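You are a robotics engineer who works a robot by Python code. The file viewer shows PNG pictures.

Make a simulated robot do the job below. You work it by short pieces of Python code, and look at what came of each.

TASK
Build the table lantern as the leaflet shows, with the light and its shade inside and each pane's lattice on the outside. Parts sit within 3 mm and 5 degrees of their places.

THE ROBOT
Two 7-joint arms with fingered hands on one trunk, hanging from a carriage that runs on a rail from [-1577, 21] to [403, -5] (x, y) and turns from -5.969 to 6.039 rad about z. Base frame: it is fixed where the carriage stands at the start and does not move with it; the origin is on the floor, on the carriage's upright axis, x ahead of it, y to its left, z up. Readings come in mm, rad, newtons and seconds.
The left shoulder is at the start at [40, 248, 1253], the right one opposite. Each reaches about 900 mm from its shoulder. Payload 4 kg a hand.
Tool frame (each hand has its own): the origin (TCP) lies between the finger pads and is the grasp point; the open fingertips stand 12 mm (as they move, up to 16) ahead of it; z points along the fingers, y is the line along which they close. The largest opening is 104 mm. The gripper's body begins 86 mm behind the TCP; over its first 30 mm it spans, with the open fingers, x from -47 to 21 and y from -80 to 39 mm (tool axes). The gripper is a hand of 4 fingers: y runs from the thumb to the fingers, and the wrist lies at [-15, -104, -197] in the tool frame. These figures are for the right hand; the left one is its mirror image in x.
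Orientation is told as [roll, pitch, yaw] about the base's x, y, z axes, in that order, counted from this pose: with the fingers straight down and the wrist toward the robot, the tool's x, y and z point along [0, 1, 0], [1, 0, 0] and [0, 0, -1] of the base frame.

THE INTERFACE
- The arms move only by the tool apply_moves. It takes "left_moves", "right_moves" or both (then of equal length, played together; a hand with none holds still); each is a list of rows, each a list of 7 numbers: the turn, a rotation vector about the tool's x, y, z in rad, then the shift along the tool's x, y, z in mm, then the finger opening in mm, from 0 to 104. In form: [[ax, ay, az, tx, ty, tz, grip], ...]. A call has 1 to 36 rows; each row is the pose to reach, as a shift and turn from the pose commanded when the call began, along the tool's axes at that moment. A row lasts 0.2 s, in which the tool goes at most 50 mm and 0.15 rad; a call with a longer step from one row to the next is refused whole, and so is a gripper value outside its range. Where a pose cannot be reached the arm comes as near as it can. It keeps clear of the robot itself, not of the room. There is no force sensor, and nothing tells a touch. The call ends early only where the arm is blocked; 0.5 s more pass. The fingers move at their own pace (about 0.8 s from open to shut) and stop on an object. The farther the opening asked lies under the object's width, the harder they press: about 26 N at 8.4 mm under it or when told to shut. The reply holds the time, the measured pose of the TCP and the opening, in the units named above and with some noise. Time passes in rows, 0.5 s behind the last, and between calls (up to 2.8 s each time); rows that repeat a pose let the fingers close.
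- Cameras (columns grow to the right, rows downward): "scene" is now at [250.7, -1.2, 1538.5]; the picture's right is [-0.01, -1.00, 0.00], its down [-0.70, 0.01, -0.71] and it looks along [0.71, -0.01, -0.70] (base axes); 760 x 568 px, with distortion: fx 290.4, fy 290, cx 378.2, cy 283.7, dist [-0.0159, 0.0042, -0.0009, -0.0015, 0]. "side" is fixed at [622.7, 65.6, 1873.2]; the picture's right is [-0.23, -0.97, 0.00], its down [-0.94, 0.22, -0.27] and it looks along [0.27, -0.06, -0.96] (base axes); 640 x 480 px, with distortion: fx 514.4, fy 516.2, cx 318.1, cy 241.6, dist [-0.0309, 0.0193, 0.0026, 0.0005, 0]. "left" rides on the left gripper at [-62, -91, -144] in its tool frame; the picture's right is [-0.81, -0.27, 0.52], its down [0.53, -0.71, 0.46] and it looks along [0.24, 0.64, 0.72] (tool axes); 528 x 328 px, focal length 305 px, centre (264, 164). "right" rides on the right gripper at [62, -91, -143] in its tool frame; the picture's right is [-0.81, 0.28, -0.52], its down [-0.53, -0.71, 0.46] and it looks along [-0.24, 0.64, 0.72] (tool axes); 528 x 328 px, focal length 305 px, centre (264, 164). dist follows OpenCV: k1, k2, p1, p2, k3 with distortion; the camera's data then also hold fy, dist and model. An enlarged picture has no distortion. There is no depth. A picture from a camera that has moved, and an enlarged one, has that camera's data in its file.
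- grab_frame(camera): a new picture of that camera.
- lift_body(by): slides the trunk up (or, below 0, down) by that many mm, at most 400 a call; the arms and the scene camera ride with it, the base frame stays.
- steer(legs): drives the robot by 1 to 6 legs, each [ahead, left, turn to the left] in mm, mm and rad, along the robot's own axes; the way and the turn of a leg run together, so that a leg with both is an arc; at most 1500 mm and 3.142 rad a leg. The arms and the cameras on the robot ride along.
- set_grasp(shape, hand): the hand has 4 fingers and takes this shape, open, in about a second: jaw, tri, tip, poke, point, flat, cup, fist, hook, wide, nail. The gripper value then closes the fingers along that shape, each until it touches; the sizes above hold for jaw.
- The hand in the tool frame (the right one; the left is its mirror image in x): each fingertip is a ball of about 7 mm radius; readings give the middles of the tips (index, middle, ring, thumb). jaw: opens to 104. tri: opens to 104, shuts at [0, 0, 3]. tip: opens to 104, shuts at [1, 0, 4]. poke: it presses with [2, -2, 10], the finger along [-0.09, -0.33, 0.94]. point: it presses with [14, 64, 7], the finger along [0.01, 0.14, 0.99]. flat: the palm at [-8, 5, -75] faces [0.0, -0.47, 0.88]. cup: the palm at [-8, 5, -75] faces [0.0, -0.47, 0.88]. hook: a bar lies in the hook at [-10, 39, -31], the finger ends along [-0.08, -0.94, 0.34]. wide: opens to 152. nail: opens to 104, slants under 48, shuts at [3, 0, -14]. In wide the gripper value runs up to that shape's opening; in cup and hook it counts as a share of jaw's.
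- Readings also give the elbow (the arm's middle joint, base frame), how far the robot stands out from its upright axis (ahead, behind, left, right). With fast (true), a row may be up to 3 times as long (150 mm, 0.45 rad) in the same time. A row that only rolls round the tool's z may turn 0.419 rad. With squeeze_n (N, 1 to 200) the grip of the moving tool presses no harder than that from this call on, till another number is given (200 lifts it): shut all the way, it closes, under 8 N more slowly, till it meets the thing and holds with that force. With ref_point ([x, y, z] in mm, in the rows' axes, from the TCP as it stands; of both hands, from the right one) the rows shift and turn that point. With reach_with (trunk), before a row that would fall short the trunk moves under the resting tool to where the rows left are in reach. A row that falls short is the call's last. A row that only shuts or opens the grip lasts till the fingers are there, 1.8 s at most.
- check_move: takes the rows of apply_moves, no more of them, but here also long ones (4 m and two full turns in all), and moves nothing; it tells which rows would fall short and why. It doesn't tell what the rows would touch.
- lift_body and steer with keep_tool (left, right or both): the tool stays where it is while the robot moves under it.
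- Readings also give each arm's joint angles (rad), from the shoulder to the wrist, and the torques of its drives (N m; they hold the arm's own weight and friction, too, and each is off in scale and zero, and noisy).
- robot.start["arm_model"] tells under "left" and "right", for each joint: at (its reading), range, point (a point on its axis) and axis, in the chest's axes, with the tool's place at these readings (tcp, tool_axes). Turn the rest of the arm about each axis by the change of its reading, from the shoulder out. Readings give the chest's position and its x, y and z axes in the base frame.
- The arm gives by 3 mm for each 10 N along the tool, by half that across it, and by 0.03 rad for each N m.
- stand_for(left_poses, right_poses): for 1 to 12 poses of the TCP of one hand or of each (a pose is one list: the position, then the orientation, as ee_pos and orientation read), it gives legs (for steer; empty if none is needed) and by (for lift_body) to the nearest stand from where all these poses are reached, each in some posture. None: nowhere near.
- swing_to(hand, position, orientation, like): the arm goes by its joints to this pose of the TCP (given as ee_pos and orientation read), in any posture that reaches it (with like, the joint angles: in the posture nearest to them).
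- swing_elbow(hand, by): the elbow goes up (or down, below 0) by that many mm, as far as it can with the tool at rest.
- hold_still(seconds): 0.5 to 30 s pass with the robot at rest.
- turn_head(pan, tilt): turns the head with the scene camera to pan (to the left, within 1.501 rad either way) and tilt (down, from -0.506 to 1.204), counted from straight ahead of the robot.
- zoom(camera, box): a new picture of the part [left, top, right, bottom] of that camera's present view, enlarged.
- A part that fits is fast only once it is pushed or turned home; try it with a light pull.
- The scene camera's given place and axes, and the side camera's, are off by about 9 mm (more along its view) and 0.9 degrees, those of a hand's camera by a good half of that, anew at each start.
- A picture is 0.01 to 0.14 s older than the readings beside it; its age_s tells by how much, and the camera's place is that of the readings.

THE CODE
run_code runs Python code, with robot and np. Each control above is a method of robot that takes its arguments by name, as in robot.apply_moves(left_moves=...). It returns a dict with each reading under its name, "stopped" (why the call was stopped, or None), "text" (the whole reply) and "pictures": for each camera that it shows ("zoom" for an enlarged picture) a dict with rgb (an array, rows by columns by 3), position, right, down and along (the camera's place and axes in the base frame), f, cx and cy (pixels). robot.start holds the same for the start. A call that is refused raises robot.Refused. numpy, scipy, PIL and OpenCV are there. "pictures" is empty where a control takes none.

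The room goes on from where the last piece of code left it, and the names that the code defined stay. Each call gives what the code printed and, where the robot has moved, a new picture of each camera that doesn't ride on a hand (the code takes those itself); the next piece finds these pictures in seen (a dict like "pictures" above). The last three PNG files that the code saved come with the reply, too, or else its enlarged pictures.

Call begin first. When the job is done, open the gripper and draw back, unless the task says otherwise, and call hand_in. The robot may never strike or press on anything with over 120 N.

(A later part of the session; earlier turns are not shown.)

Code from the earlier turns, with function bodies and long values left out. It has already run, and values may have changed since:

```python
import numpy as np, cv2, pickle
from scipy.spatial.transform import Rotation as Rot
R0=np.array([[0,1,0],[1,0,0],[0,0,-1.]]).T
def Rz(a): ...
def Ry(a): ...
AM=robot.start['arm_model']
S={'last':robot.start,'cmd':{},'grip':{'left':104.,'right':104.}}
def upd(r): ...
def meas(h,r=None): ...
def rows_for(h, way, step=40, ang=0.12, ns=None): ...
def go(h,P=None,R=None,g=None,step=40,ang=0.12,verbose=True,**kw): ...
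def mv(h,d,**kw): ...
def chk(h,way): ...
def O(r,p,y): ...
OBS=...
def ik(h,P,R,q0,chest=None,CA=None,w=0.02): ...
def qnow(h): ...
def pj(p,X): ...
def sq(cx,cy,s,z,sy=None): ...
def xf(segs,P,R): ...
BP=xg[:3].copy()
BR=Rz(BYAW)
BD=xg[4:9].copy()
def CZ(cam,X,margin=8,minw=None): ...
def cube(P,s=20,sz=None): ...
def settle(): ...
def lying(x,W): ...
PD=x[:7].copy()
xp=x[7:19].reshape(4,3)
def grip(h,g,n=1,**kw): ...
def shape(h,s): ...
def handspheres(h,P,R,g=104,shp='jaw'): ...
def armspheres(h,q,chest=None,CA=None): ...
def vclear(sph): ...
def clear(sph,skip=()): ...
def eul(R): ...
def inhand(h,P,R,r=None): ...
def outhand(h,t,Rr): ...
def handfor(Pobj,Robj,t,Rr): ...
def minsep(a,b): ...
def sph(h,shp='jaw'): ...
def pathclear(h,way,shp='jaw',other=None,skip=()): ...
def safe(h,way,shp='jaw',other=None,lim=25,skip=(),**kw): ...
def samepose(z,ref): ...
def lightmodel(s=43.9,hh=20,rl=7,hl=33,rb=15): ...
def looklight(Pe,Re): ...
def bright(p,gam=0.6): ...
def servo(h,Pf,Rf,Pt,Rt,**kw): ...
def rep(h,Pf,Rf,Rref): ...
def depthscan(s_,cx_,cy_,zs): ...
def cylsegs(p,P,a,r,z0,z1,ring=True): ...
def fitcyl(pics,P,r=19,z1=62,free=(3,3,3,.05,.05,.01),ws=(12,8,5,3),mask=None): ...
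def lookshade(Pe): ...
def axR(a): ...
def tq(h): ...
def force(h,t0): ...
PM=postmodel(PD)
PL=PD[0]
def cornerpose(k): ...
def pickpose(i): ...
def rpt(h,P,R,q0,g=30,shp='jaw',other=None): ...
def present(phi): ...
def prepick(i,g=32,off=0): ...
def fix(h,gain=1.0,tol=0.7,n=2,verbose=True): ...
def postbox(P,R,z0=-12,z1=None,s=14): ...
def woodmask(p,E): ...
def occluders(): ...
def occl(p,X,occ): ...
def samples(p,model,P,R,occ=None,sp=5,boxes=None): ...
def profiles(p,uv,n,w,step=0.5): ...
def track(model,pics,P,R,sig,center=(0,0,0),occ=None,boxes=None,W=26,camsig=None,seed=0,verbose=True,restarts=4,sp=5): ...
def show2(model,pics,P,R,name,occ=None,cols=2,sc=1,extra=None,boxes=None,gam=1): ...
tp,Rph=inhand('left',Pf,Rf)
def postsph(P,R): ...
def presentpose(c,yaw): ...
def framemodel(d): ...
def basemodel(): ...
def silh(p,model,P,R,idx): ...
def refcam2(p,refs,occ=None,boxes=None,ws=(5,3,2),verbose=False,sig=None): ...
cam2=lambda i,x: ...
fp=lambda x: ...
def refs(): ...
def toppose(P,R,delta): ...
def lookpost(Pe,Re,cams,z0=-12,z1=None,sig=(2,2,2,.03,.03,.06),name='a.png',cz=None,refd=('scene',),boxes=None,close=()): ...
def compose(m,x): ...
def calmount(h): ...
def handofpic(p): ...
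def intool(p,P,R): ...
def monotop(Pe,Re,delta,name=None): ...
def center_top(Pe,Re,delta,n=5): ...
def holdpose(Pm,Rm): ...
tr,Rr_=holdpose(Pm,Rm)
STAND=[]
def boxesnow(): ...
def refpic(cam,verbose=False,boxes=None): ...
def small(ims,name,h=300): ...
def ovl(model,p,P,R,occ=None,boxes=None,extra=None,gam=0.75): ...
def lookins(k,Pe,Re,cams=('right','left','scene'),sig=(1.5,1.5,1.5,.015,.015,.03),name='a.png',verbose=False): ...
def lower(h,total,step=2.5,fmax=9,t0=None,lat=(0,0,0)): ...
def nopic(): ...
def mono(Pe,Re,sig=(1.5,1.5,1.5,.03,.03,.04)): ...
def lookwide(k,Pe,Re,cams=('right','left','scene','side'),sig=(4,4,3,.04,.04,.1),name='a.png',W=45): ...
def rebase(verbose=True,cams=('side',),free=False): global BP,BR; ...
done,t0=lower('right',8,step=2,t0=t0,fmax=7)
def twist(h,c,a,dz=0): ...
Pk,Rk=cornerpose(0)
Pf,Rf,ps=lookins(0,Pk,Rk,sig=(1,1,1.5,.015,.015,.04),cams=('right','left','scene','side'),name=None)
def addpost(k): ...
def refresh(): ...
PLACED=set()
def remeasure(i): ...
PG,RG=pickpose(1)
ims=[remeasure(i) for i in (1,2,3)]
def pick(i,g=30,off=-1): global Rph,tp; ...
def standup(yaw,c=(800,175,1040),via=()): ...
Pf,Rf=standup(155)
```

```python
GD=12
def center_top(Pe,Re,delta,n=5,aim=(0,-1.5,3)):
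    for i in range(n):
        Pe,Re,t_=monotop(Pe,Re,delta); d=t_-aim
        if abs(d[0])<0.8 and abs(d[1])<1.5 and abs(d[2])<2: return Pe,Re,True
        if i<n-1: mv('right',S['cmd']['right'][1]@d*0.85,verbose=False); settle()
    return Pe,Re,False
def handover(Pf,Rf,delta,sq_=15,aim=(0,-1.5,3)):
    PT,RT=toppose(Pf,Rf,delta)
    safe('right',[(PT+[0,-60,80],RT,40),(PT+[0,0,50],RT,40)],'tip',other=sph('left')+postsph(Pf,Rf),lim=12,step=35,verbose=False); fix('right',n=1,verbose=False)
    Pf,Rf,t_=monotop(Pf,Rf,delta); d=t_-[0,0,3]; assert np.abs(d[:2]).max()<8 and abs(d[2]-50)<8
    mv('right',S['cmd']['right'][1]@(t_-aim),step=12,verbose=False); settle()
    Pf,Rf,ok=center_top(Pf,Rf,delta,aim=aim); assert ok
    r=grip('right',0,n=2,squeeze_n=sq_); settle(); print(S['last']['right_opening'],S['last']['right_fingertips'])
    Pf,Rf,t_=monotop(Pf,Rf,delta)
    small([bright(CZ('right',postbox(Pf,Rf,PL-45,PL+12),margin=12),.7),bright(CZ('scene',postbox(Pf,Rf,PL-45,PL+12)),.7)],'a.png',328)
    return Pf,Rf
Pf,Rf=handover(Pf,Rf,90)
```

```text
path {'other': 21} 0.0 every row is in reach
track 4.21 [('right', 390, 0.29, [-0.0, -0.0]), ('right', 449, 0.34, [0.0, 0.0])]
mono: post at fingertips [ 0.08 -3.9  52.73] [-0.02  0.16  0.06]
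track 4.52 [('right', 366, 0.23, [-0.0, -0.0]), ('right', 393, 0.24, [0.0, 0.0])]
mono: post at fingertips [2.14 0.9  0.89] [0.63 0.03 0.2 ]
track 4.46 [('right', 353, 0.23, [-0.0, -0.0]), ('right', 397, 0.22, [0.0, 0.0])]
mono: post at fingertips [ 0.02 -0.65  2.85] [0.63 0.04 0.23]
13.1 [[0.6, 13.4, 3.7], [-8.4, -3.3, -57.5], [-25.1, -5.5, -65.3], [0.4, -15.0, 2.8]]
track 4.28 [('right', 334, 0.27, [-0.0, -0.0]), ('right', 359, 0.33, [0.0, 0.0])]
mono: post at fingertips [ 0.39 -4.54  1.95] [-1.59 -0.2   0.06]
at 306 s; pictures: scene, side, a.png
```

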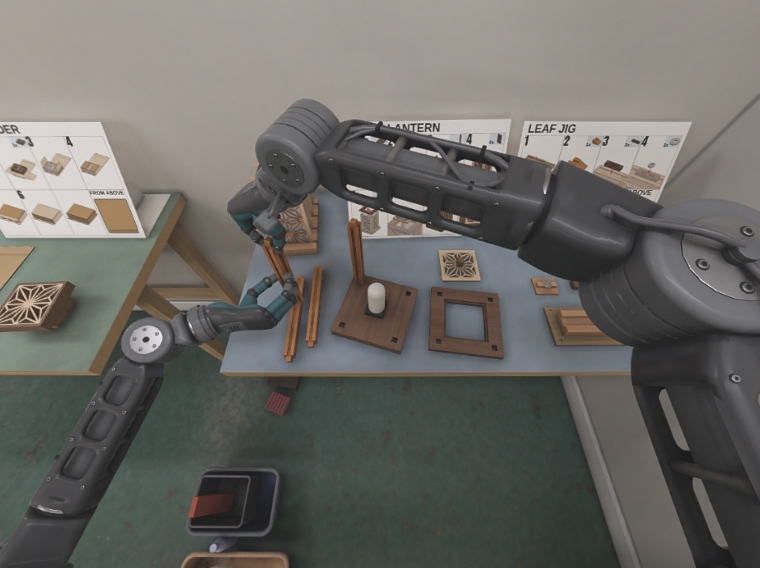

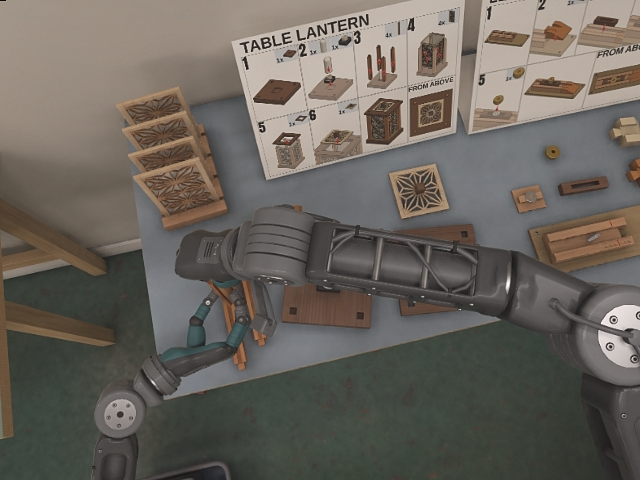

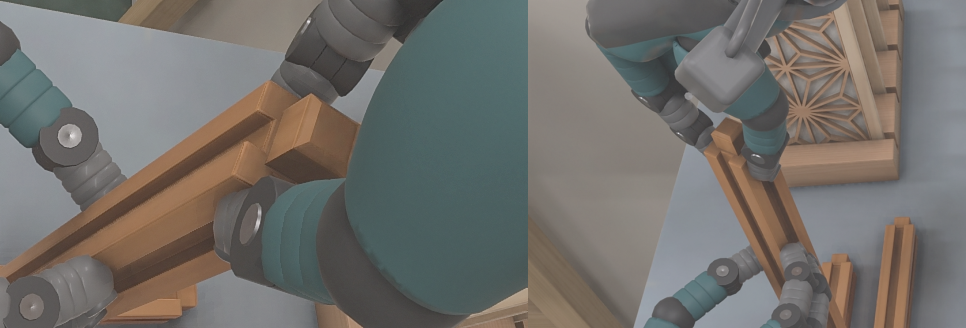

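```python
def release_left(Pf,Rf,delta):
    global tr,Rr_
    grip('left',50,n=2); Pl_,Rl_=S['cmd']['left']; go('left',Pl_+Rl_@[0,0,-70],step=20,verbose=False)
    Rr_=R0.T@Rz(np.radians(delta))
    t1,R1=mono(Pf,Rf,(1.5,1.5,1.5,.04,.04,.05)); return t1,R1
t1,R1=release_left(Pf,Rf,90)
for i in range(6):
    upd(robot.hold_still(seconds=1.2)); t1,R1=mono(*outhand('right',t1,R1))
Pk,Rk=cornerpose(3); Rl_=S['cmd']['left'][1]
for c in ([650,190,1020],[630,120,1020],[620,60,1020],[600,0,1030]):
    for yaw in (0,-15):
        R=Rz(np.radians(yaw))@Ry(np.radians(12))@Rl_; tcm,Rcm=calmount('left'); P=np.array(c)-R@tcm
        cam=dict(position=np.array(c,float),_R=R@Rcm,f=305,cx=264,cy=164); q,e=ik('left',P,R,qnow('left')); lo,hi=np.array(AM['left']['range']).T
        print(c,yaw,np.round(pj(cam,[Pk,Pk+[0,0,200]])).tolist(),round(e,2),round(min((q-lo).min(),(hi-q).min()),2),{k:v for k,v in clear(handspheres('left',P,R,50)+armspheres('left',q)).items() if v<60})
nopic()
```

```text
t 309.1 grip [-0.  -4.   3.3] tip [ 1.5 -2.4] yaw -0.59 13.0
  t 310.3 grip [ 0.4 -4.1  3.2] tip [ 1.5 -2.2] yaw 0.45 13.0
  t 311.5 grip [ 0.4 -4.1  3.2] tip [ 1.5 -2.2] yaw 0.45 13.0
  t 312.7 grip [ 0.4 -4.1  3.2] tip [ 1.5 -2.2] yaw 0.45 13.0
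  t 313.9 grip [ 0.4 -4.1  3.2] tip [ 1.5 -2.2] yaw 0.45 13.0
  t 315.1 grip [ 0.4 -4.1  3.2] tip [ 1.5 -2.2] yaw 0.44 13.0
  t 316.3 grip [ 0.4 -4.1  3.2] tip [ 1.5 -2.2] yaw 0.44 13.0
[650, 190, 1020] 0 [[442.0, 165.0], [266.0, 239.0]] 0.0 0.33 {}
[650, 190, 1020] -15 [[495.0, 248.0], [298.0, 324.0]] 0.0 0.35 {}
[630, 120, 1020] 0 [[496.0, 217.0], [281.0, 303.0]] 0.0 0.31 {}
[630, 120, 1020] -15 [[573.0, 315.0], [314.0, 406.0]] 0.0 0.32 {}
[620, 60, 1020] 0 [[566.0, 278.0], [296.0, 376.0]] 0.0 0.35 {}
[620, 60, 1020] -15 [[688.0, 407.0], [333.0, 516.0]] 0.0 0.37 {}
[600, 0, 1030] 0 [[700.0, 382.0], [341.0, 494.0]] 0.0 0.18 {}
[600, 0, 1030] -15 [[972.0, 615.0], [401.0, 737.0]] 0.0 0.36 {}
at 316 s; pictures: scene, side, n.png
```

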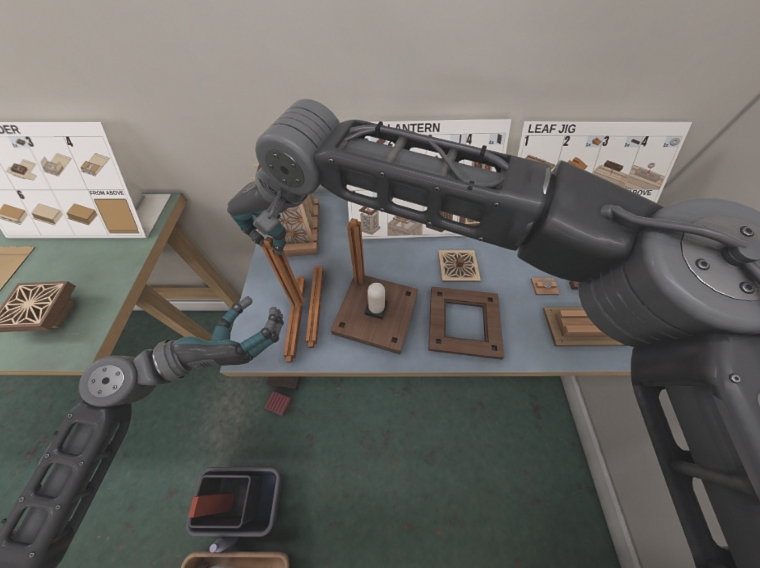

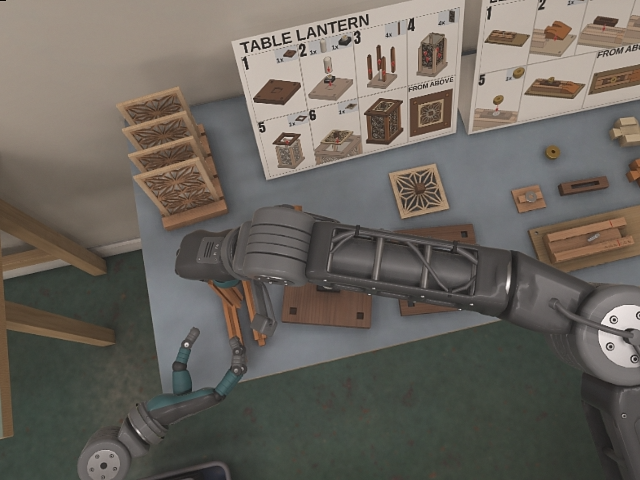

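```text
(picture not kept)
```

```python
def carry(way_post,step=25):
    way=[(*handfor(P,R,t1,R1),0) for P,R in way_post]
    cl=[vclear(postsph(P+R@t1,R@R1)) for P,R,g in rows_for('right',way)]
    m={k:round(min(c[k] for c in cl)) for k in cl[0]}; print('post clearance',{k:v for k,v in m.items() if v<50}); assert min(v for k,v in m.items() if k not in('base','table','frame','posts'))>12 and m['base']>0
    safe('right',way,'tip',other=sph('left'),step=step,ang=0.1,verbose=False)
def leftview(c,yaw,pitch):
    R=Rz(np.radians(yaw))@Ry(np.radians(pitch))@present(0); tcm,Rcm=calmount('left'); return np.array(c)-R@tcm,R
def leftpix(c,yaw,pitch,X):
    P,R=leftview(c,yaw,pitch); tcm,Rcm=calmount('left'); return np.round(pj(dict(position=np.array(c,float),_R=R@Rcm,f=305,cx=264,cy=164),X)).tolist()
Pe,Re=outhand('right',t1,R1); y0=eul(Re)[2]; yk=eul(Rk)[2]; print(y0,yk)
carry([(np.array([800,165,1030]),Rz(np.radians(y0))),(np.array([790,-70,1030]),Rz(np.radians(yk+20))),(Pk+[0,-5,110],Rk),(Pk+[0,0,24],Rk)])
c=[600,90,1020]; print(leftpix(c,-18,22,[Pk,Pk+[0,0,200],BP]))
safe('left',[(*leftview(c,-18,22),None)],other=sph('right','tip')+postsph(Pk,Rk)); fix('right',n=1)
t1,R1=mono(*outhand('right',t1,R1))
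Pf,Rf,ps=lookins(3,*outhand('right',t1,R1),verbose=True)
```

```text
154.02 71.73
post clearance {'table': 30, 'base': 4, 'frame': 49, 'light': 23}
path {} 0.0 every row is in reach
[[426.0, 245.0], [222.0, 318.0], [511.0, 293.0]]
path {'light': 49} 0.0 every row is in reach
left pos [ 725.7  -51.2 1026.1] ori [  68.1    0.1 -107.9] open 50.1 err [ 1.64 -3.8   2.52] [ 0.03 -0.08  0.11] q [ 0.16  0.31 -0.62  2.22  0.6  -0.87 -1.5 ] elb [371. 324. 951.]
right pos [ 853.3  -86.2 1111.6] ori [ -0.2   0.4 -17.7] open 12.2 err [-0.31 -0.22  0.25] [ 0.08 -0.18  0.12] q [ 2.07  0.4  -2.05  1.67  1.35 -1.24  1.6 ] elb [ 566. -358. 1396.]
  t 324.0 grip [-0.3 -3.5  3.4] tip [ 0.7 -7.8] yaw -1.07 12.2
  pre right [-1.02 -0.47  0.33]
refcam right 114 [ 0.15 -0.07 -0.34] [-0.67  0.47  0.82] 0.13
  pre left [-1.12  0.86 -0.05]
refcam left 379 [ 0.16  0.07 -1.07] [-2.62 -4.22 -2.76] 0.24
refcam scene 948 [-0.5   0.46  0.21] [0.99 0.51 0.6 ] 0.15
track 4.29 [('right', 598, 0.34, [-0.1, -0.2]), ('right', 724, 0.52, [0.1, 0.3]), ('left', 268, 0.92, [-0.1, -0.1]), ('left', 257, 0.33, [-0.1, 0.0]), ('scene', 432, 0.24, [-0.2, -0.0]), ('scene', 379, 0.25, [-0.4, -0.0])]
tip in hole frame [-4.23 -1.54 13.47] shoulder [-3.94 -1.49 25.47] tilt [1.38 0.24] yaw 1.37
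at 324 s; pictures: scene, side, a.png
```

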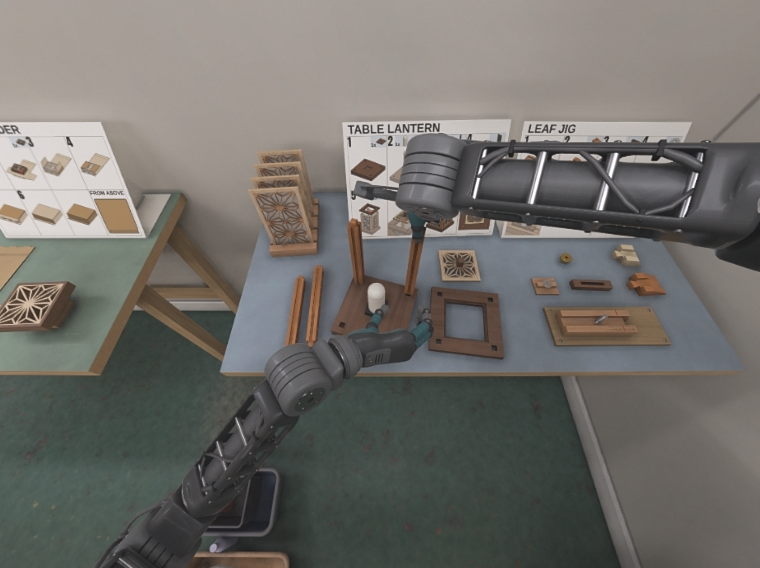

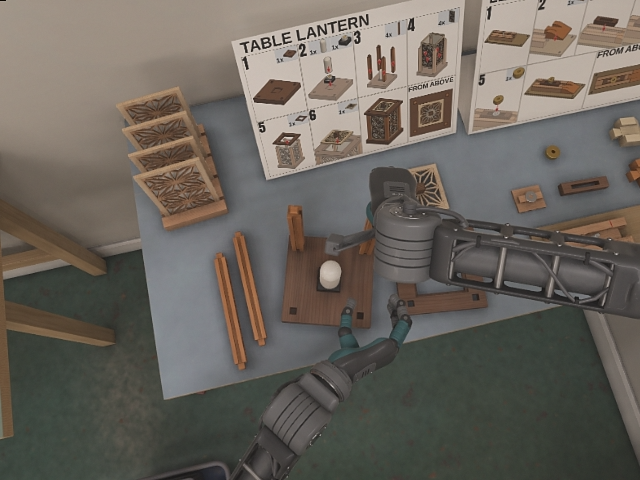

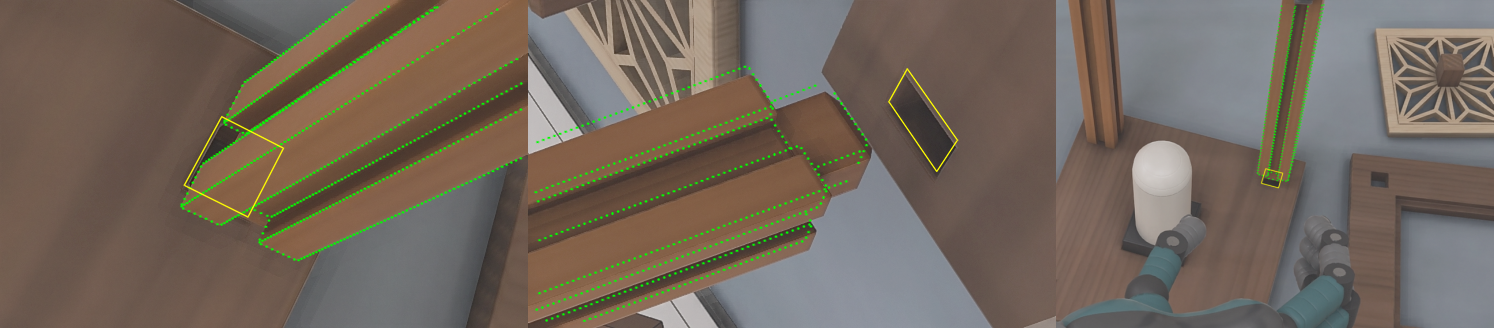

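```python
def lookins(k,Pe,Re,cams=('right','left','scene'),sig=(1.5,1.5,1.5,.015,.015,.03),name='a.png',verbose=False):
    Pk,Rk=cornerpose(k); ps=[];occ=occluders(); cs={}; bx=STAND+[([((-13,-13,0),(13,13,PL)),((-8,-8,-13),(8,8,0))],Pe,Re)]
    for c in cams:
        ref=refpic(c,boxes=bx,verbose=verbose)
        cl=samepose(CZ(c,np.r_[postbox(Pe,Re,-12,20),cube(Pk,10,1)],margin=3),ref)
        if c=='left':
            cl=refcam2(cl,[((sq(0,0,BD[2],0),[]),Pk,Rk)],occ,bx,ws=(6,4,2.5),verbose=verbose,sig=np.r_[[0.05]*3,[0.003,0.003,0.0001]]); ref=cl
        ps+=[samepose(CZ(c,postbox(Pe,Re),margin=4),ref),cl]; cs[c]=0.0003
    Pf,Rf=track(PM,ps,Pe,Re,sig,(0,0,PL/2),occ,boxesnow(),camsig=cs,verbose=verbose)
    tip=Pf+Rf@[0,0,-12]; print('tip in hole frame',BR.T@(tip-Pk),'shoulder',BR.T@(Pf-Pk),'tilt',np.degrees(BR.T@Rf[:,2])[:2],'yaw',eul(Rk.T@Rf)[2])
    if name: small([ovl(PM,p,Pf,Rf,occ,boxesnow(),xf(sq(0,0,BD[2],0),Pk,Rk)) for p in ps[1::2]],name,300)
    return Pf,Rf,ps
def align(k,Pf,Rf,n=4,verbose=False):
    global t1,R1
    Pk,Rk=cornerpose(k)
    for i in range(n):
        tip=Pf+Rf@[0,0,-12]; e=tip-Pk; ang=np.degrees(Rot.from_matrix(Rk.T@Rf).as_rotvec())
        if np.linalg.norm(e[:2])<0.6 and 1<e[2]<4.5 and np.abs(ang[:2]).max()<0.8 and abs(ang[2])<1.5: return Pf,Rf,True
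        hgt=14.5 if np.linalg.norm(e[:2])<3 else 17
        if np.abs(ang).max()>0.7: servo('right',Pf,Rf,Pk+[0,0,hgt],Rk,step=3,ang=0.03,verbose=False)
        else: mv('right',(Pk+[0,0,hgt-12]-tip)*[0.8,0.8,1],step=3,verbose=False)
        settle(); t1,R1=mono(*outhand('right',t1,R1)); Pf,Rf,ps=lookins(k,*outhand('right',t1,R1),verbose=verbose)
    return Pf,Rf,False
Pf,Rf,ok=align(3,Pf,Rf,verbose=True); print(ok)
```

```text
t 325.5 grip [ 0.5 -4.   3. ] tip [ 2.  -7.2] yaw 1.31 12.2
  pre right [ 0.21  2.02 -0.29]
refcam right 95 [ 0.24 -0.06 -0.4 ] [-0.47  0.45  0.33] 0.13
  pre left [-0.81  0.81 -0.33]
refcam left 370 [ 0.15  0.05 -0.9 ] [-2.59 -3.99 -2.34] 0.24
refcam left 21 [ 0. -0.  0.] [ 4.34  1.56 -0.  ] 0.05
refcam scene 938 [-0.39  0.46  0.21] [0.9  0.65 0.53] 0.15
track 4.58 [('right', 528, 0.33, [0.2, 0.1]), ('right', 652, 0.51, [1.3, 1.1]), ('left', 427, 0.2, [0.0, 0.0]), ('left', 500, 0.57, [0.5, 1.1]), ('scene', 387, 0.2, [-0.8, -0.2]), ('scene', 369, 0.21, [-0.7, -0.1])]
tip in hole frame [0.29 1.34 5.61] shoulder [ 0.2   1.25 17.6 ] tilt [-0.43 -0.44] yaw -2.2
  t 326.8 grip [ 0.6 -4.   3. ] tip [ 2.6 -7.1] yaw 1.28 12.2
  pre right [-0.66  1.93  0.74]
refcam right 88 [-0.12  0.06  0.15] [-0.52  0.22  0.83] 0.11
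  pre left [-0.92  1.02 -0.13]
refcam left 367 [ 0.01  0.15 -1.16] [-2.31 -4.06 -2.65] 0.22
refcam left too few
refcam scene 932 [-0.43  0.53  0.18] [0.93 0.72 0.62] 0.14
track 4.21 [('right', 533, 0.31, [-0.1, -0.3]), ('right', 664, 0.54, [-0.2, 0.1]), ('left', 330, 0.49, [-0.1, -0.3]), ('left', 352, 0.88, [-0.4, -0.3]), ('scene', 401, 0.26, [-1.1, 0.0]), ('scene', 380, 0.27, [-1.2, -0.0])]
tip in hole frame [ 0.87 -1.07  3.74] shoulder [ 0.89 -1.07 15.74] tilt [0.1  0.02] yaw -0.75
  t 327.8 grip [ 0.5 -3.9  3.1] tip [ 2.5 -7.1] yaw 1.3 12.2
  pre right [0.25 2.41 0.36]
refcam right 88 [ 0.19 -0.07 -0.36] [-0.35  0.32  0.15] 0.1
  pre left [-0.78  0.73 -0.44]
refcam left 366 [ 0.09  0.11 -0.9 ] [-2.38 -3.68 -2.71] 0.23
refcam left too few
refcam scene 940 [-0.44  0.47  0.22] [0.91 0.71 0.54] 0.15
track 4.14 [('right', 555, 0.27, [-0.1, -0.2]), ('right', 635, 0.58, [0.0, 0.0]), ('left', 326, 0.54, [-0.1, -0.3]), ('left', 336, 0.94, [-0.4, -0.4]), ('scene', 387, 0.25, [-1.5, -0.1]), ('scene', 367, 0.24, [-1.4, -0.1])]
tip in hole frame [-0.43  0.29  2.43] shoulder [-0.43  0.31 14.43] tilt [-0.04  0.08] yaw 0.33
True
at 328 s; pictures: scene, side, a.png
```

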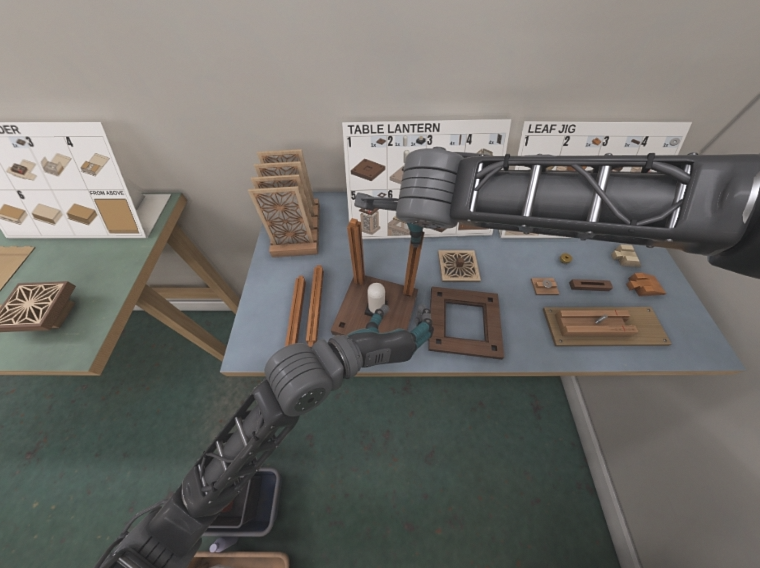

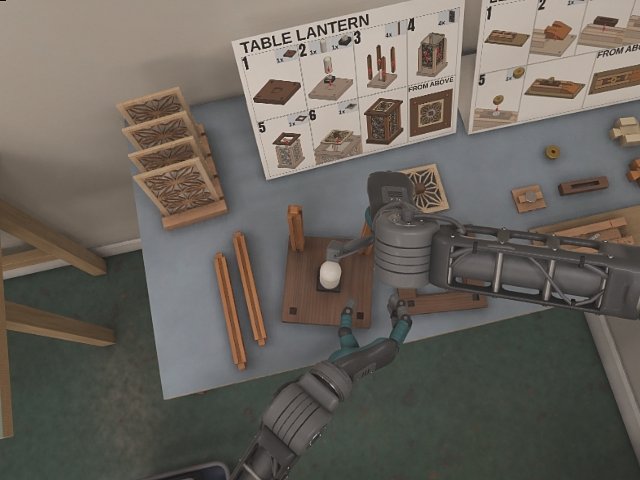

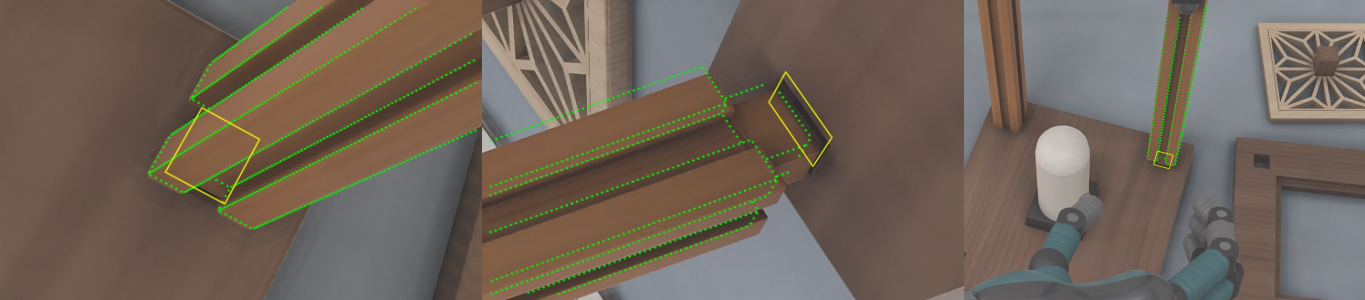

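```python
def insert(k,Pf,Rf):
    global t0
    Pk,Rk=cornerpose(k); t0=tq('right'); z0=meas('right')[0][2]; e=Pf+Rf@[0,0,-12]-Pk
    mv('right',[-0.5*e[0],-0.5*e[1],-(e[2]+4.5)],step=2.5,verbose=False); F=force('right',t0); print(round(z0-meas('right')[0][2],1),F)
    if F[2]<3.5: done,t0=lower('right',15,t0=t0,fmax=9)
    dz=z0-meas('right')[0][2]; print('sunk',dz-e[2])
    Pf,Rf,ps=lookins(k,Pk+[0,0,max(0,12+e[2]-dz)],Rf,sig=(1.5,1.5,2,.015,.015,.04),name=None)
    small([bright(ps[3],.7),ovl(PM,ps[5],Pf,Rf,occluders(),boxesnow())],'a.png',300); return Pf,Rf,dz-e[2]
Pf,Rf,sunk=insert(3,Pf,Rf)
```

```text
5.6 [-0.58 -0.26  0.72]
    (2.5, np.float64(1.3), [-0.3, -0.2, 1.5])
    (5.0, np.float64(5.5), [-0.2, -0.7, 1.1])
    (7.5, np.float64(7.1), [-0.8, -0.7, 3.4])
    (10.0, np.float64(6.8), [-0.6, -0.8, 6.1])
    (12.5, np.float64(6.7), [-0.6, -1.1, 10.6])
sunk 9.869110586066654
tip in hole frame [-0.28 -0.54 -9.53] shoulder [-0.22 -0.46  2.46] tilt [0.26 0.38] yaw 1.62
at 332 s; pictures: scene, side, a.png
```

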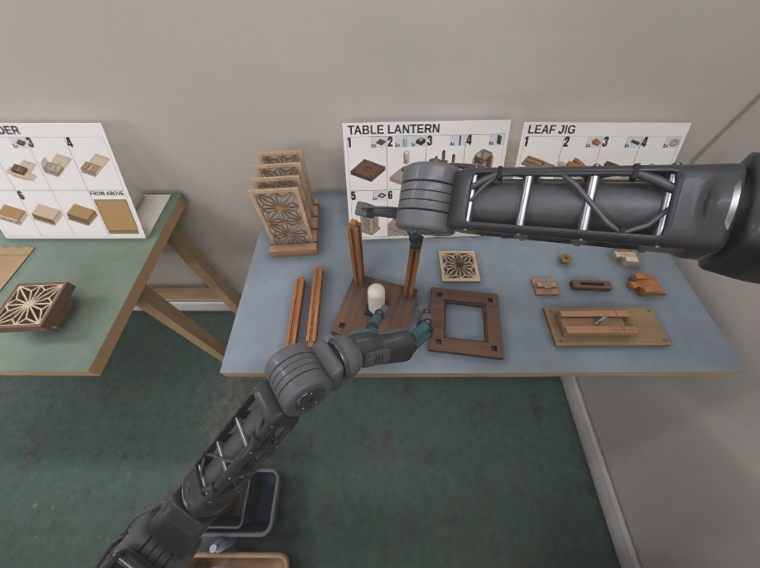

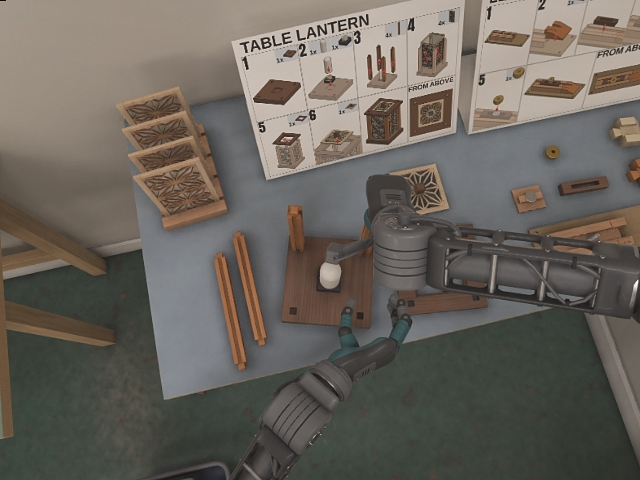

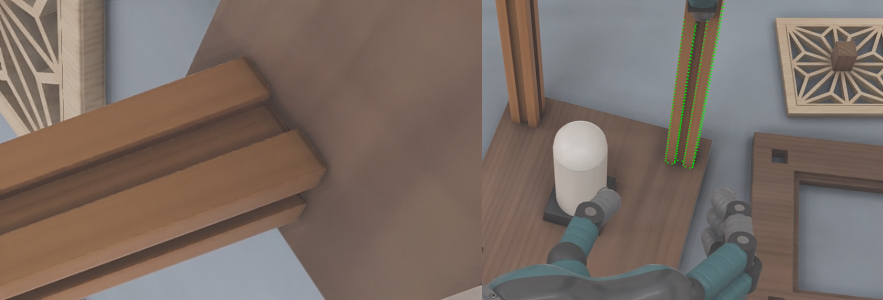

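```python
def letgo(k,Pf,Rf,cams=('right','left','scene')):
    Pk,Rk=cornerpose(k); twist('right',Pk,-0.8*eul(Rk.T@Rf)[2],dz=3.5); print(force('right',t0))
    grip('right',44,n=2); mv('right',[0,0,20],step=6,verbose=False); mv('right',[0,0,45],step=15,verbose=False); settle()
    Pf,Rf,ps=lookins(k,Pk,Rk,sig=(1,1,1.5,.015,.015,.04),cams=cams,name=None)
    small([ovl(PM,p,Pf,Rf,occluders(),boxesnow()) for p in ps[0::2]]+[bright(ps[3],.7)],'a.png',260); addpost(k)
letgo(3,Pf,Rf)
```

```text
[-0.51 -0.41  6.4 ]
tip in hole frame [ -0.23  -0.57 -10.34] shoulder [-0.25 -0.56  1.66] tilt [-0.11  0.06] yaw -0.29
at 337 s; pictures: scene, side, a.png
```

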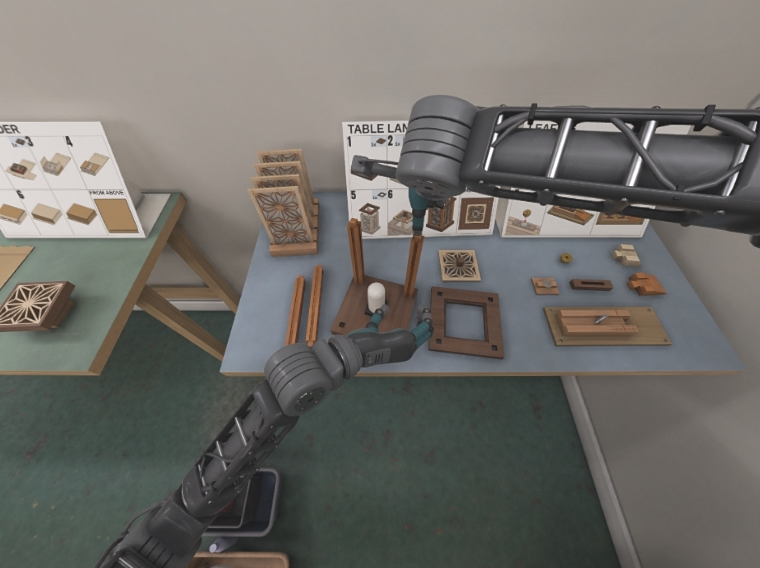

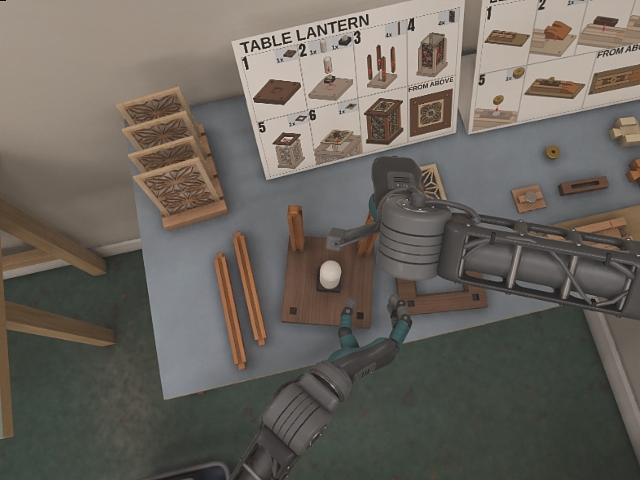

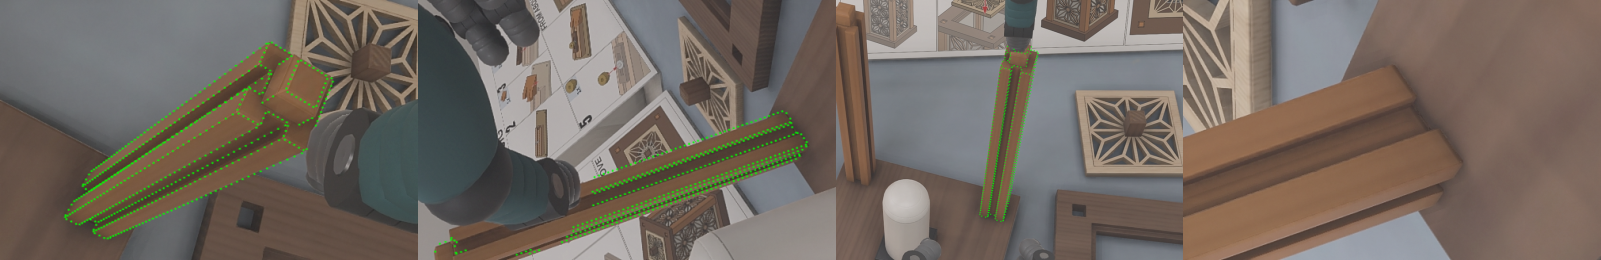

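```python
safe('right',[([830,-110,1230],O(0,0,-10),None),([780,-120,1240],O(0,0,0),None)],'tip',lim=20,verbose=False)
PG,RG=pickpose(2)
safe('left',[([700,120,1060],present(-22),None),([780,230,1060],RG,32)],other=sph('right','tip'),verbose=False)
rebase(False); refresh()
pick(2,g=30,off=-2.5)
for yaw,c in ((250,(770,140,1040)),(240,(770,140,1040))):
    Ph,Rh=presentpose(c,yaw); way=[(*presentpose(c,200),0),(Ph,Rh,0)]
    print(pathclear('left',way),chk('left',way).split('\n')[0]); print(chk('left',way[1:]).split('\n')[0])
    PT,RT=toppose(np.array(c)-[0,0,PL/2],Rz(np.radians(yaw)),270); print(chk('right',[(PT+[0,-60,80],RT,40),(PT+[0,0,50],RT,40),(PT,RT,40)]).split('\n')[0])
nopic()
```

```text
path {'post3': 58} 0.0 every row is in reach
path {} 0.0 every row is in reach
base moved [ 0.02  0.04 -0.  ] 0.0
path {'table': 40, 'posts': 18} 0.0 every row is in reach
at grasp [0.24 2.53 0.34] [ 0.36 -0.16 -0.82]
15.4 [[-6.4, 15.0, 3.4], [11.8, 14.3, 4.1], [28.6, 12.2, 0.5], [-1.4, -16.4, 3.3]]
track 5.07 [('left', 319, 0.32, [-0.7, -0.4]), ('scene', 447, 0.14, [-0.5, 0.3]), ('side', 416, 0.19, [-0.0, -0.2])]
post [ 712.72  256.78 1034.61] [-83.79 -88.94 -91.03]
in left hand [-1.59  6.86  0.31] [ 0.86 -0.25 -5.24]
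({'light': 48}, np.float64(0.0)) every row is in reach
every row is in reach
every row is in reach
({'light': 58}, np.float64(0.0)) every row is in reach
every row is in reach
every row is in reach
at 354 s; pictures: scene, side, n.png
```

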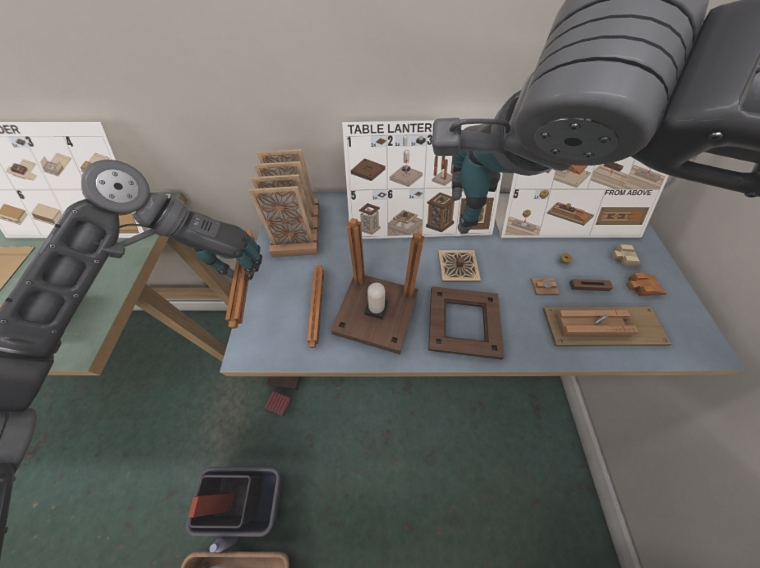

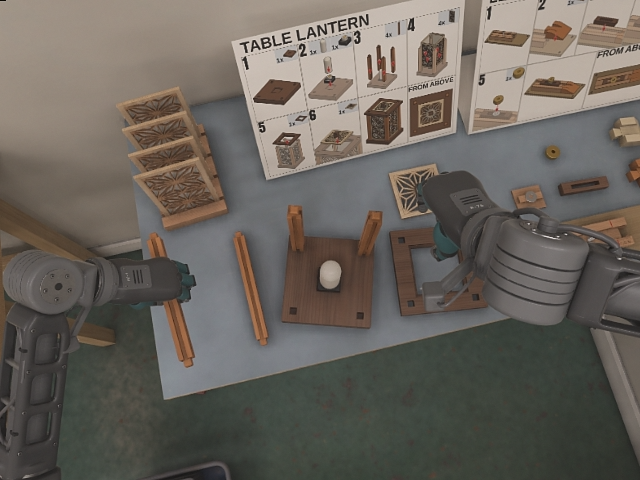

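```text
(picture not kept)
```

```python
Pf,Rf=standup(242,c=(780,155,1040))
Pf,Rf=handover(Pf,Rf,270,aim=(0,-0.5,3))
```

```text
post clearance 31
path {'light': 59} 0.0 every row is in reach
left pos [ 779.2  151.9 1038.8] ori [ 90.5   5.  -28.6] open 15.0 err [-0.71  2.21  0.03] [ 0.12 -0.36  0.22] q [ 0.83  0.51 -1.41  2.   -0.64 -1.86 -0.12] elb [ 518.  375. 1059.]
track 2.82 [('left', 280, 0.36, [-1.6, -3.2]), ('right', 0, None, [-0.0, 0.0]), ('scene', 433, 0.28, [-2.1, 0.0]), ('side', 281, 0.49, [1.1, 2.5])]
post [777.35 160.49 938.35] [  -1.84   -0.55 -118.72]
path {'other': 20} 0.0 every row is in reach
track 4.21 [('right', 257, 0.25, [-0.0, -0.0]), ('right', 237, 0.29, [0.0, 0.0])]
mono: post at fingertips [ 0.2  -1.34 50.94] [-0.79  1.34  0.74]
track 4.26 [('right', 262, 0.26, [-0.0, -0.0]), ('right', 208, 0.3, [0.0, 0.0])]
mono: post at fingertips [-1.2  -1.31  2.44] [-0.81  1.29  1.  ]
track 4.54 [('right', 272, 0.26, [-0.0, -0.0]), ('right', 234, 0.44, [0.0, 0.0])]
mono: post at fingertips [-0.83 -0.16  3.61] [-0.72  1.36  0.89]
track 4.43 [('right', 276, 0.29, [-0.0, -0.0]), ('right', 230, 0.45, [0.0, 0.0])]
mono: post at fingertips [-0.18 -1.31  2.86] [-1.47  1.57 -0.43]
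16.6 [[2.0, 13.3, 3.3], [-9.0, -3.4, -56.9], [-25.0, -4.9, -64.8], [0.0, -14.1, 1.8]]
track 4.32 [('right', 262, 0.24, [-0.0, -0.0]), ('right', 203, 0.43, [0.0, 0.0])]
mono: post at fingertips [-0.24 -0.2   2.77] [-0.63  1.65 -0.2 ]
at 368 s; pictures: scene, side, a.png
```

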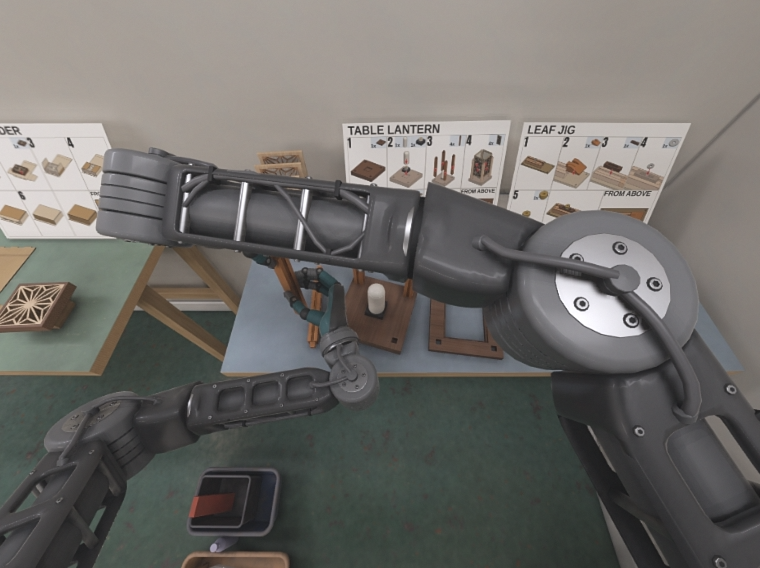

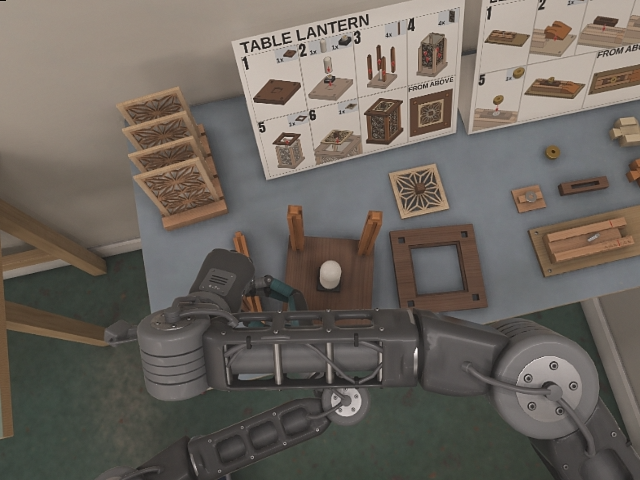

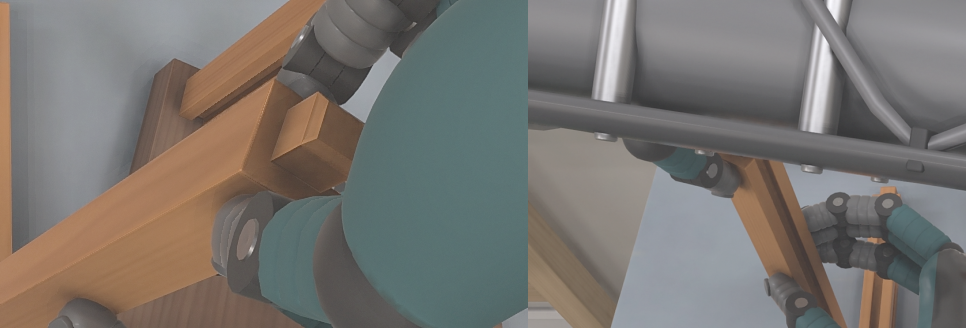

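```python
grip('left',50,n=2); Pl_,Rl_=S['cmd']['left']
print(chk('left',[(Pl_+Rl_@[0,0,-35],Rl_,None)]).split('\n')[0])
go('left',Pl_+Rl_@[0,0,-35],step=12,verbose=False)
Rr_=R0.T@Rz(np.radians(270)); t1,R1=mono(Pf,Rf,(1.5,1.5,1.5,.04,.04,.05))
Pe,Re=outhand('right',t1,R1); other=sph('right','tip')+postsph(Pe,Re)
Pk,Rk=cornerpose(2); c=[590,270,1010]; print(leftpix(c,-25,22,[Pk,Pk+[0,0,200],BP]))
Pv,Rv=leftview(c,-25,22)
safe('left',[(Pl_+Rl_@[0,0,-80]+[-10,30,0],Rz(-0.35)@Rl_,None),(np.array([660,150,1030]),present(0),None),(np.array([660,190,1025]),Rv,None)],other=other,lim=8,verbose=False)
t1,R1=mono(*outhand('right',t1,R1)); Pe,Re=outhand('right',t1,R1); y0=eul(Re)[2]; yk=eul(Rk)[2]; print(y0,yk,Pe)
carry([(np.array([778,150,1025]),Rz(np.radians(y0))),(np.array([745,40,1025]),Rz(np.radians((y0+yk)/2))),(Pk+[0,0,125],Rk),(Pk+[0,0,24],Rk)])
safe('left',[(Pv,Rv,None)],other=sph('right','tip')+postsph(Pk,Rk),verbose=False); fix('right',n=1)
t1,R1=mono(*outhand('right',t1,R1))
Pf,Rf,ps=lookins(2,*outhand('right',t1,R1),verbose=True)
```

```text
every row is in reach
  t 370.4 grip [-0.3  0.   3.2] tip [3.9 1.6] yaw 0.42 16.8
[[351.0, 129.0], [183.0, 185.0], [378.0, 204.0]]
path {'light': 50, 'other': 36} 0.02 every row is in reach
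  t 374.3 grip [-0.3 -0.   3.1] tip [4.2 1.3] yaw 0.49 16.8
-119.15 -18.27 [778.65 162.74 939.68]
post clearance {'table': 30, 'base': 4, 'light': 39}
path {} 0.0 every row is in reach
path {} 0.0 every row is in reach
right pos [ 726.9  -42.5 1109.7] ori [-1.3  0.5 72.2] open 16.8 err [-0.65  1.44 -1.62] [-0.14  0.03 -0.03] q [ 1.47  0.74 -1.35  1.94  1.59 -1.11 -0.09] elb [ 545. -453. 1251.]
  t 383.2 grip [-0.2  0.2  3.4] tip [ 1.5 -1.5] yaw 0.72 16.8
  pre right [-1.1  -3.47 -1.05]
refcam right 161 [-0.23  0.09 -0.1 ] [ 0.25  0.58 -0.21] 0.11
  pre left [-3.13  1.93 -0.33]
refcam left 339 [ 0.69  0.02 -0.48] [-0.25 -3.19 -2.94] 0.59
refcam left 38 [-0. -0. -0.] [ 4.96 -0.34 -0.  ] 0.59
refcam scene 864 [-0.69  0.29 -0.08] [ 0.65  0.91 -0.2 ] 0.19
track 4.03 [('right', 262, 0.26, [-0.1, -0.1]), ('right', 274, 0.19, [0.0, 0.5]), ('left', 263, 0.44, [-0.0, 0.1]), ('left', 388, 0.6, [-0.1, 0.8]), ('scene', 247, 0.39, [-0.3, 0.7]), ('scene', 207, 0.37, [-0.2, 0.5])]
tip in hole frame [ 2.48 -0.07 10.86] shoulder [ 2.3   0.14 22.85] tilt [-0.85  1.  ] yaw -0.31
at 383 s; pictures: scene, side, a.png
```

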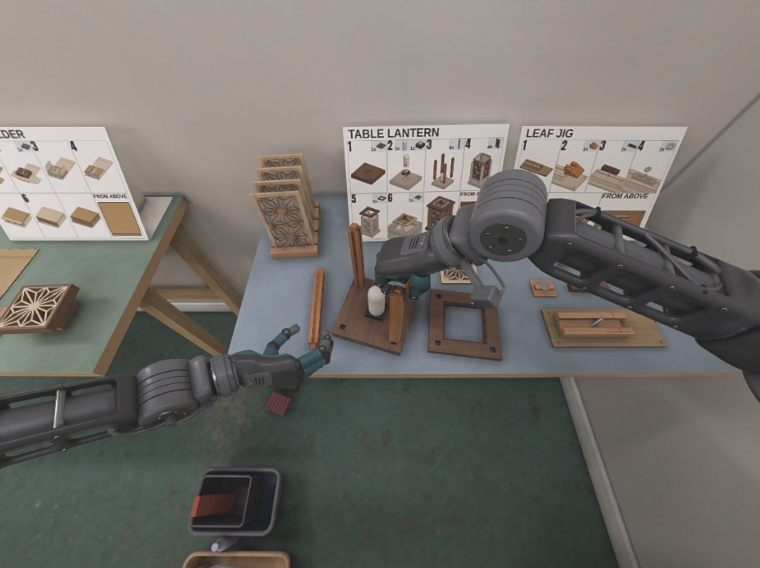

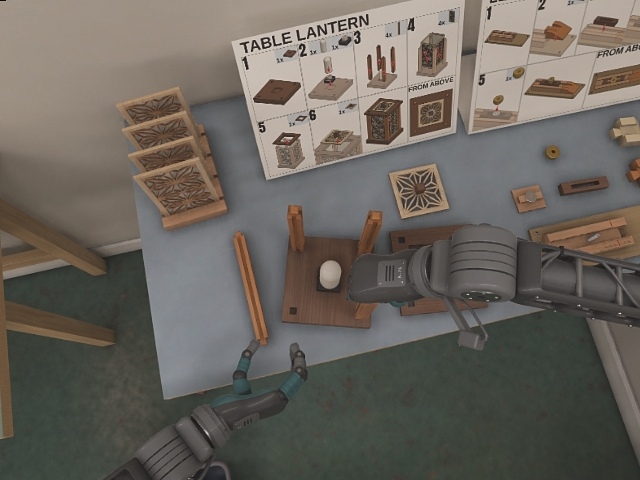

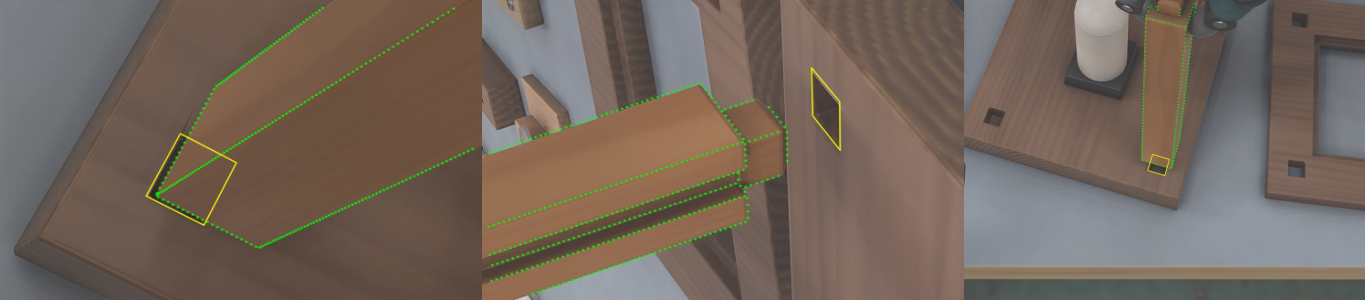

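```python
Pf,Rf,ok=align(2,Pf,Rf); print(ok)
if ok: Pf,Rf,sunk=insert(2,Pf,Rf)
```

```text
t 385.0 grip [-0.2  0.2  3.3] tip [ 1.4 -1.5] yaw 0.7 16.8
tip in hole frame [-0.32 -0.08  2.54] shoulder [-0.35 -0.09 14.54] tilt [-0.16 -0.02] yaw 0.12
True
8.0 [-0.18  0.25  0.42]
    (2.5, np.float64(3.3), [-0.1, 0.3, 0.5])
    (5.0, np.float64(4.3), [0.7, 1.0, -0.9])
    (7.5, np.float64(6.1), [-0.4, 0.0, 1.6])
    (10.0, np.float64(6.7), [0.3, -0.1, 3.5])
    (12.5, np.float64(7.6), [0.5, 1.1, 7.1])
    (15.0, np.float64(7.8), [-0.2, 0.2, 10.9])
sunk 13.257281936601316
tip in hole frame [  1.55   1.07 -14.74] shoulder [ 1.56  1.05 -2.74] tilt [ 0.02 -0.11] yaw -2.85
at 390 s; pictures: scene, side, a.png
```

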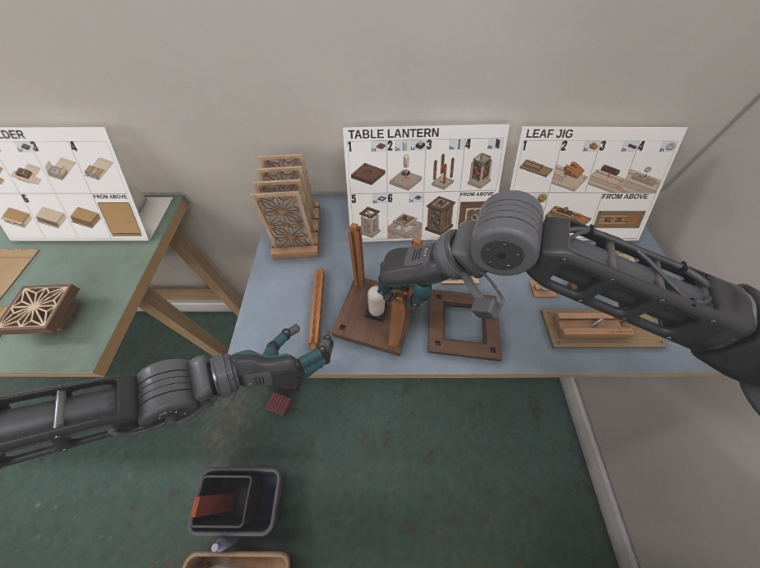

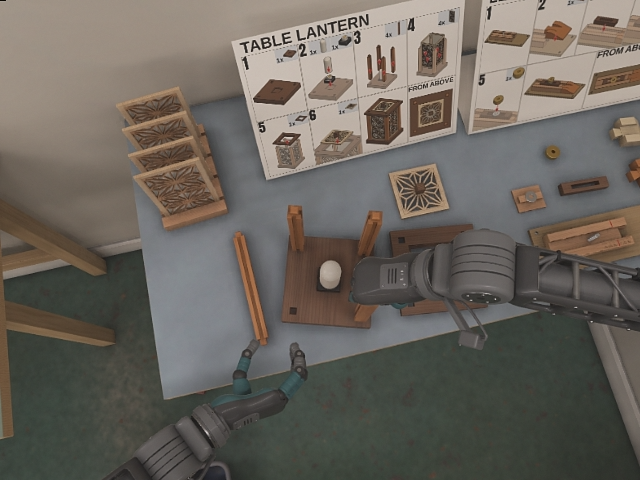

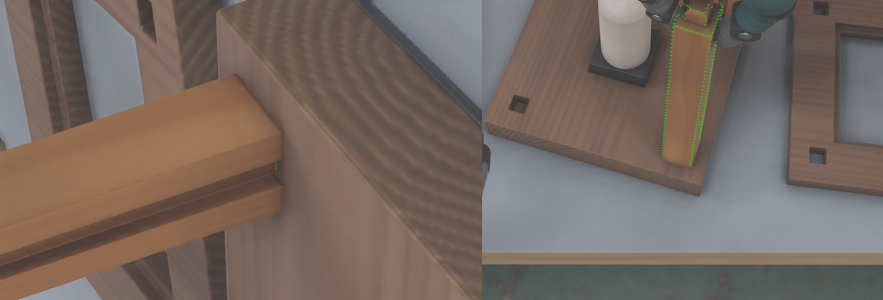

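```python
Pk,Rk=cornerpose(2)
Pf,Rf,ps=lookins(2,Pk+[0,0,0.3],Rk,sig=(0.7,0.7,0.2,.01,.01,.04),name=None)
letgo(2,Pf,Rf)
```

```text
tip in hole frame [  1.57   1.12 -12.71] shoulder [ 1.57  1.09 -0.71] tilt [-0.02 -0.16] yaw -2.84
[0.7  0.04 5.93]
tip in hole frame [  1.23   0.86 -14.49] shoulder [ 1.25  0.87 -2.49] tilt [0.06 0.07] yaw -0.74
at 395 s; pictures: scene, side, a.png
```

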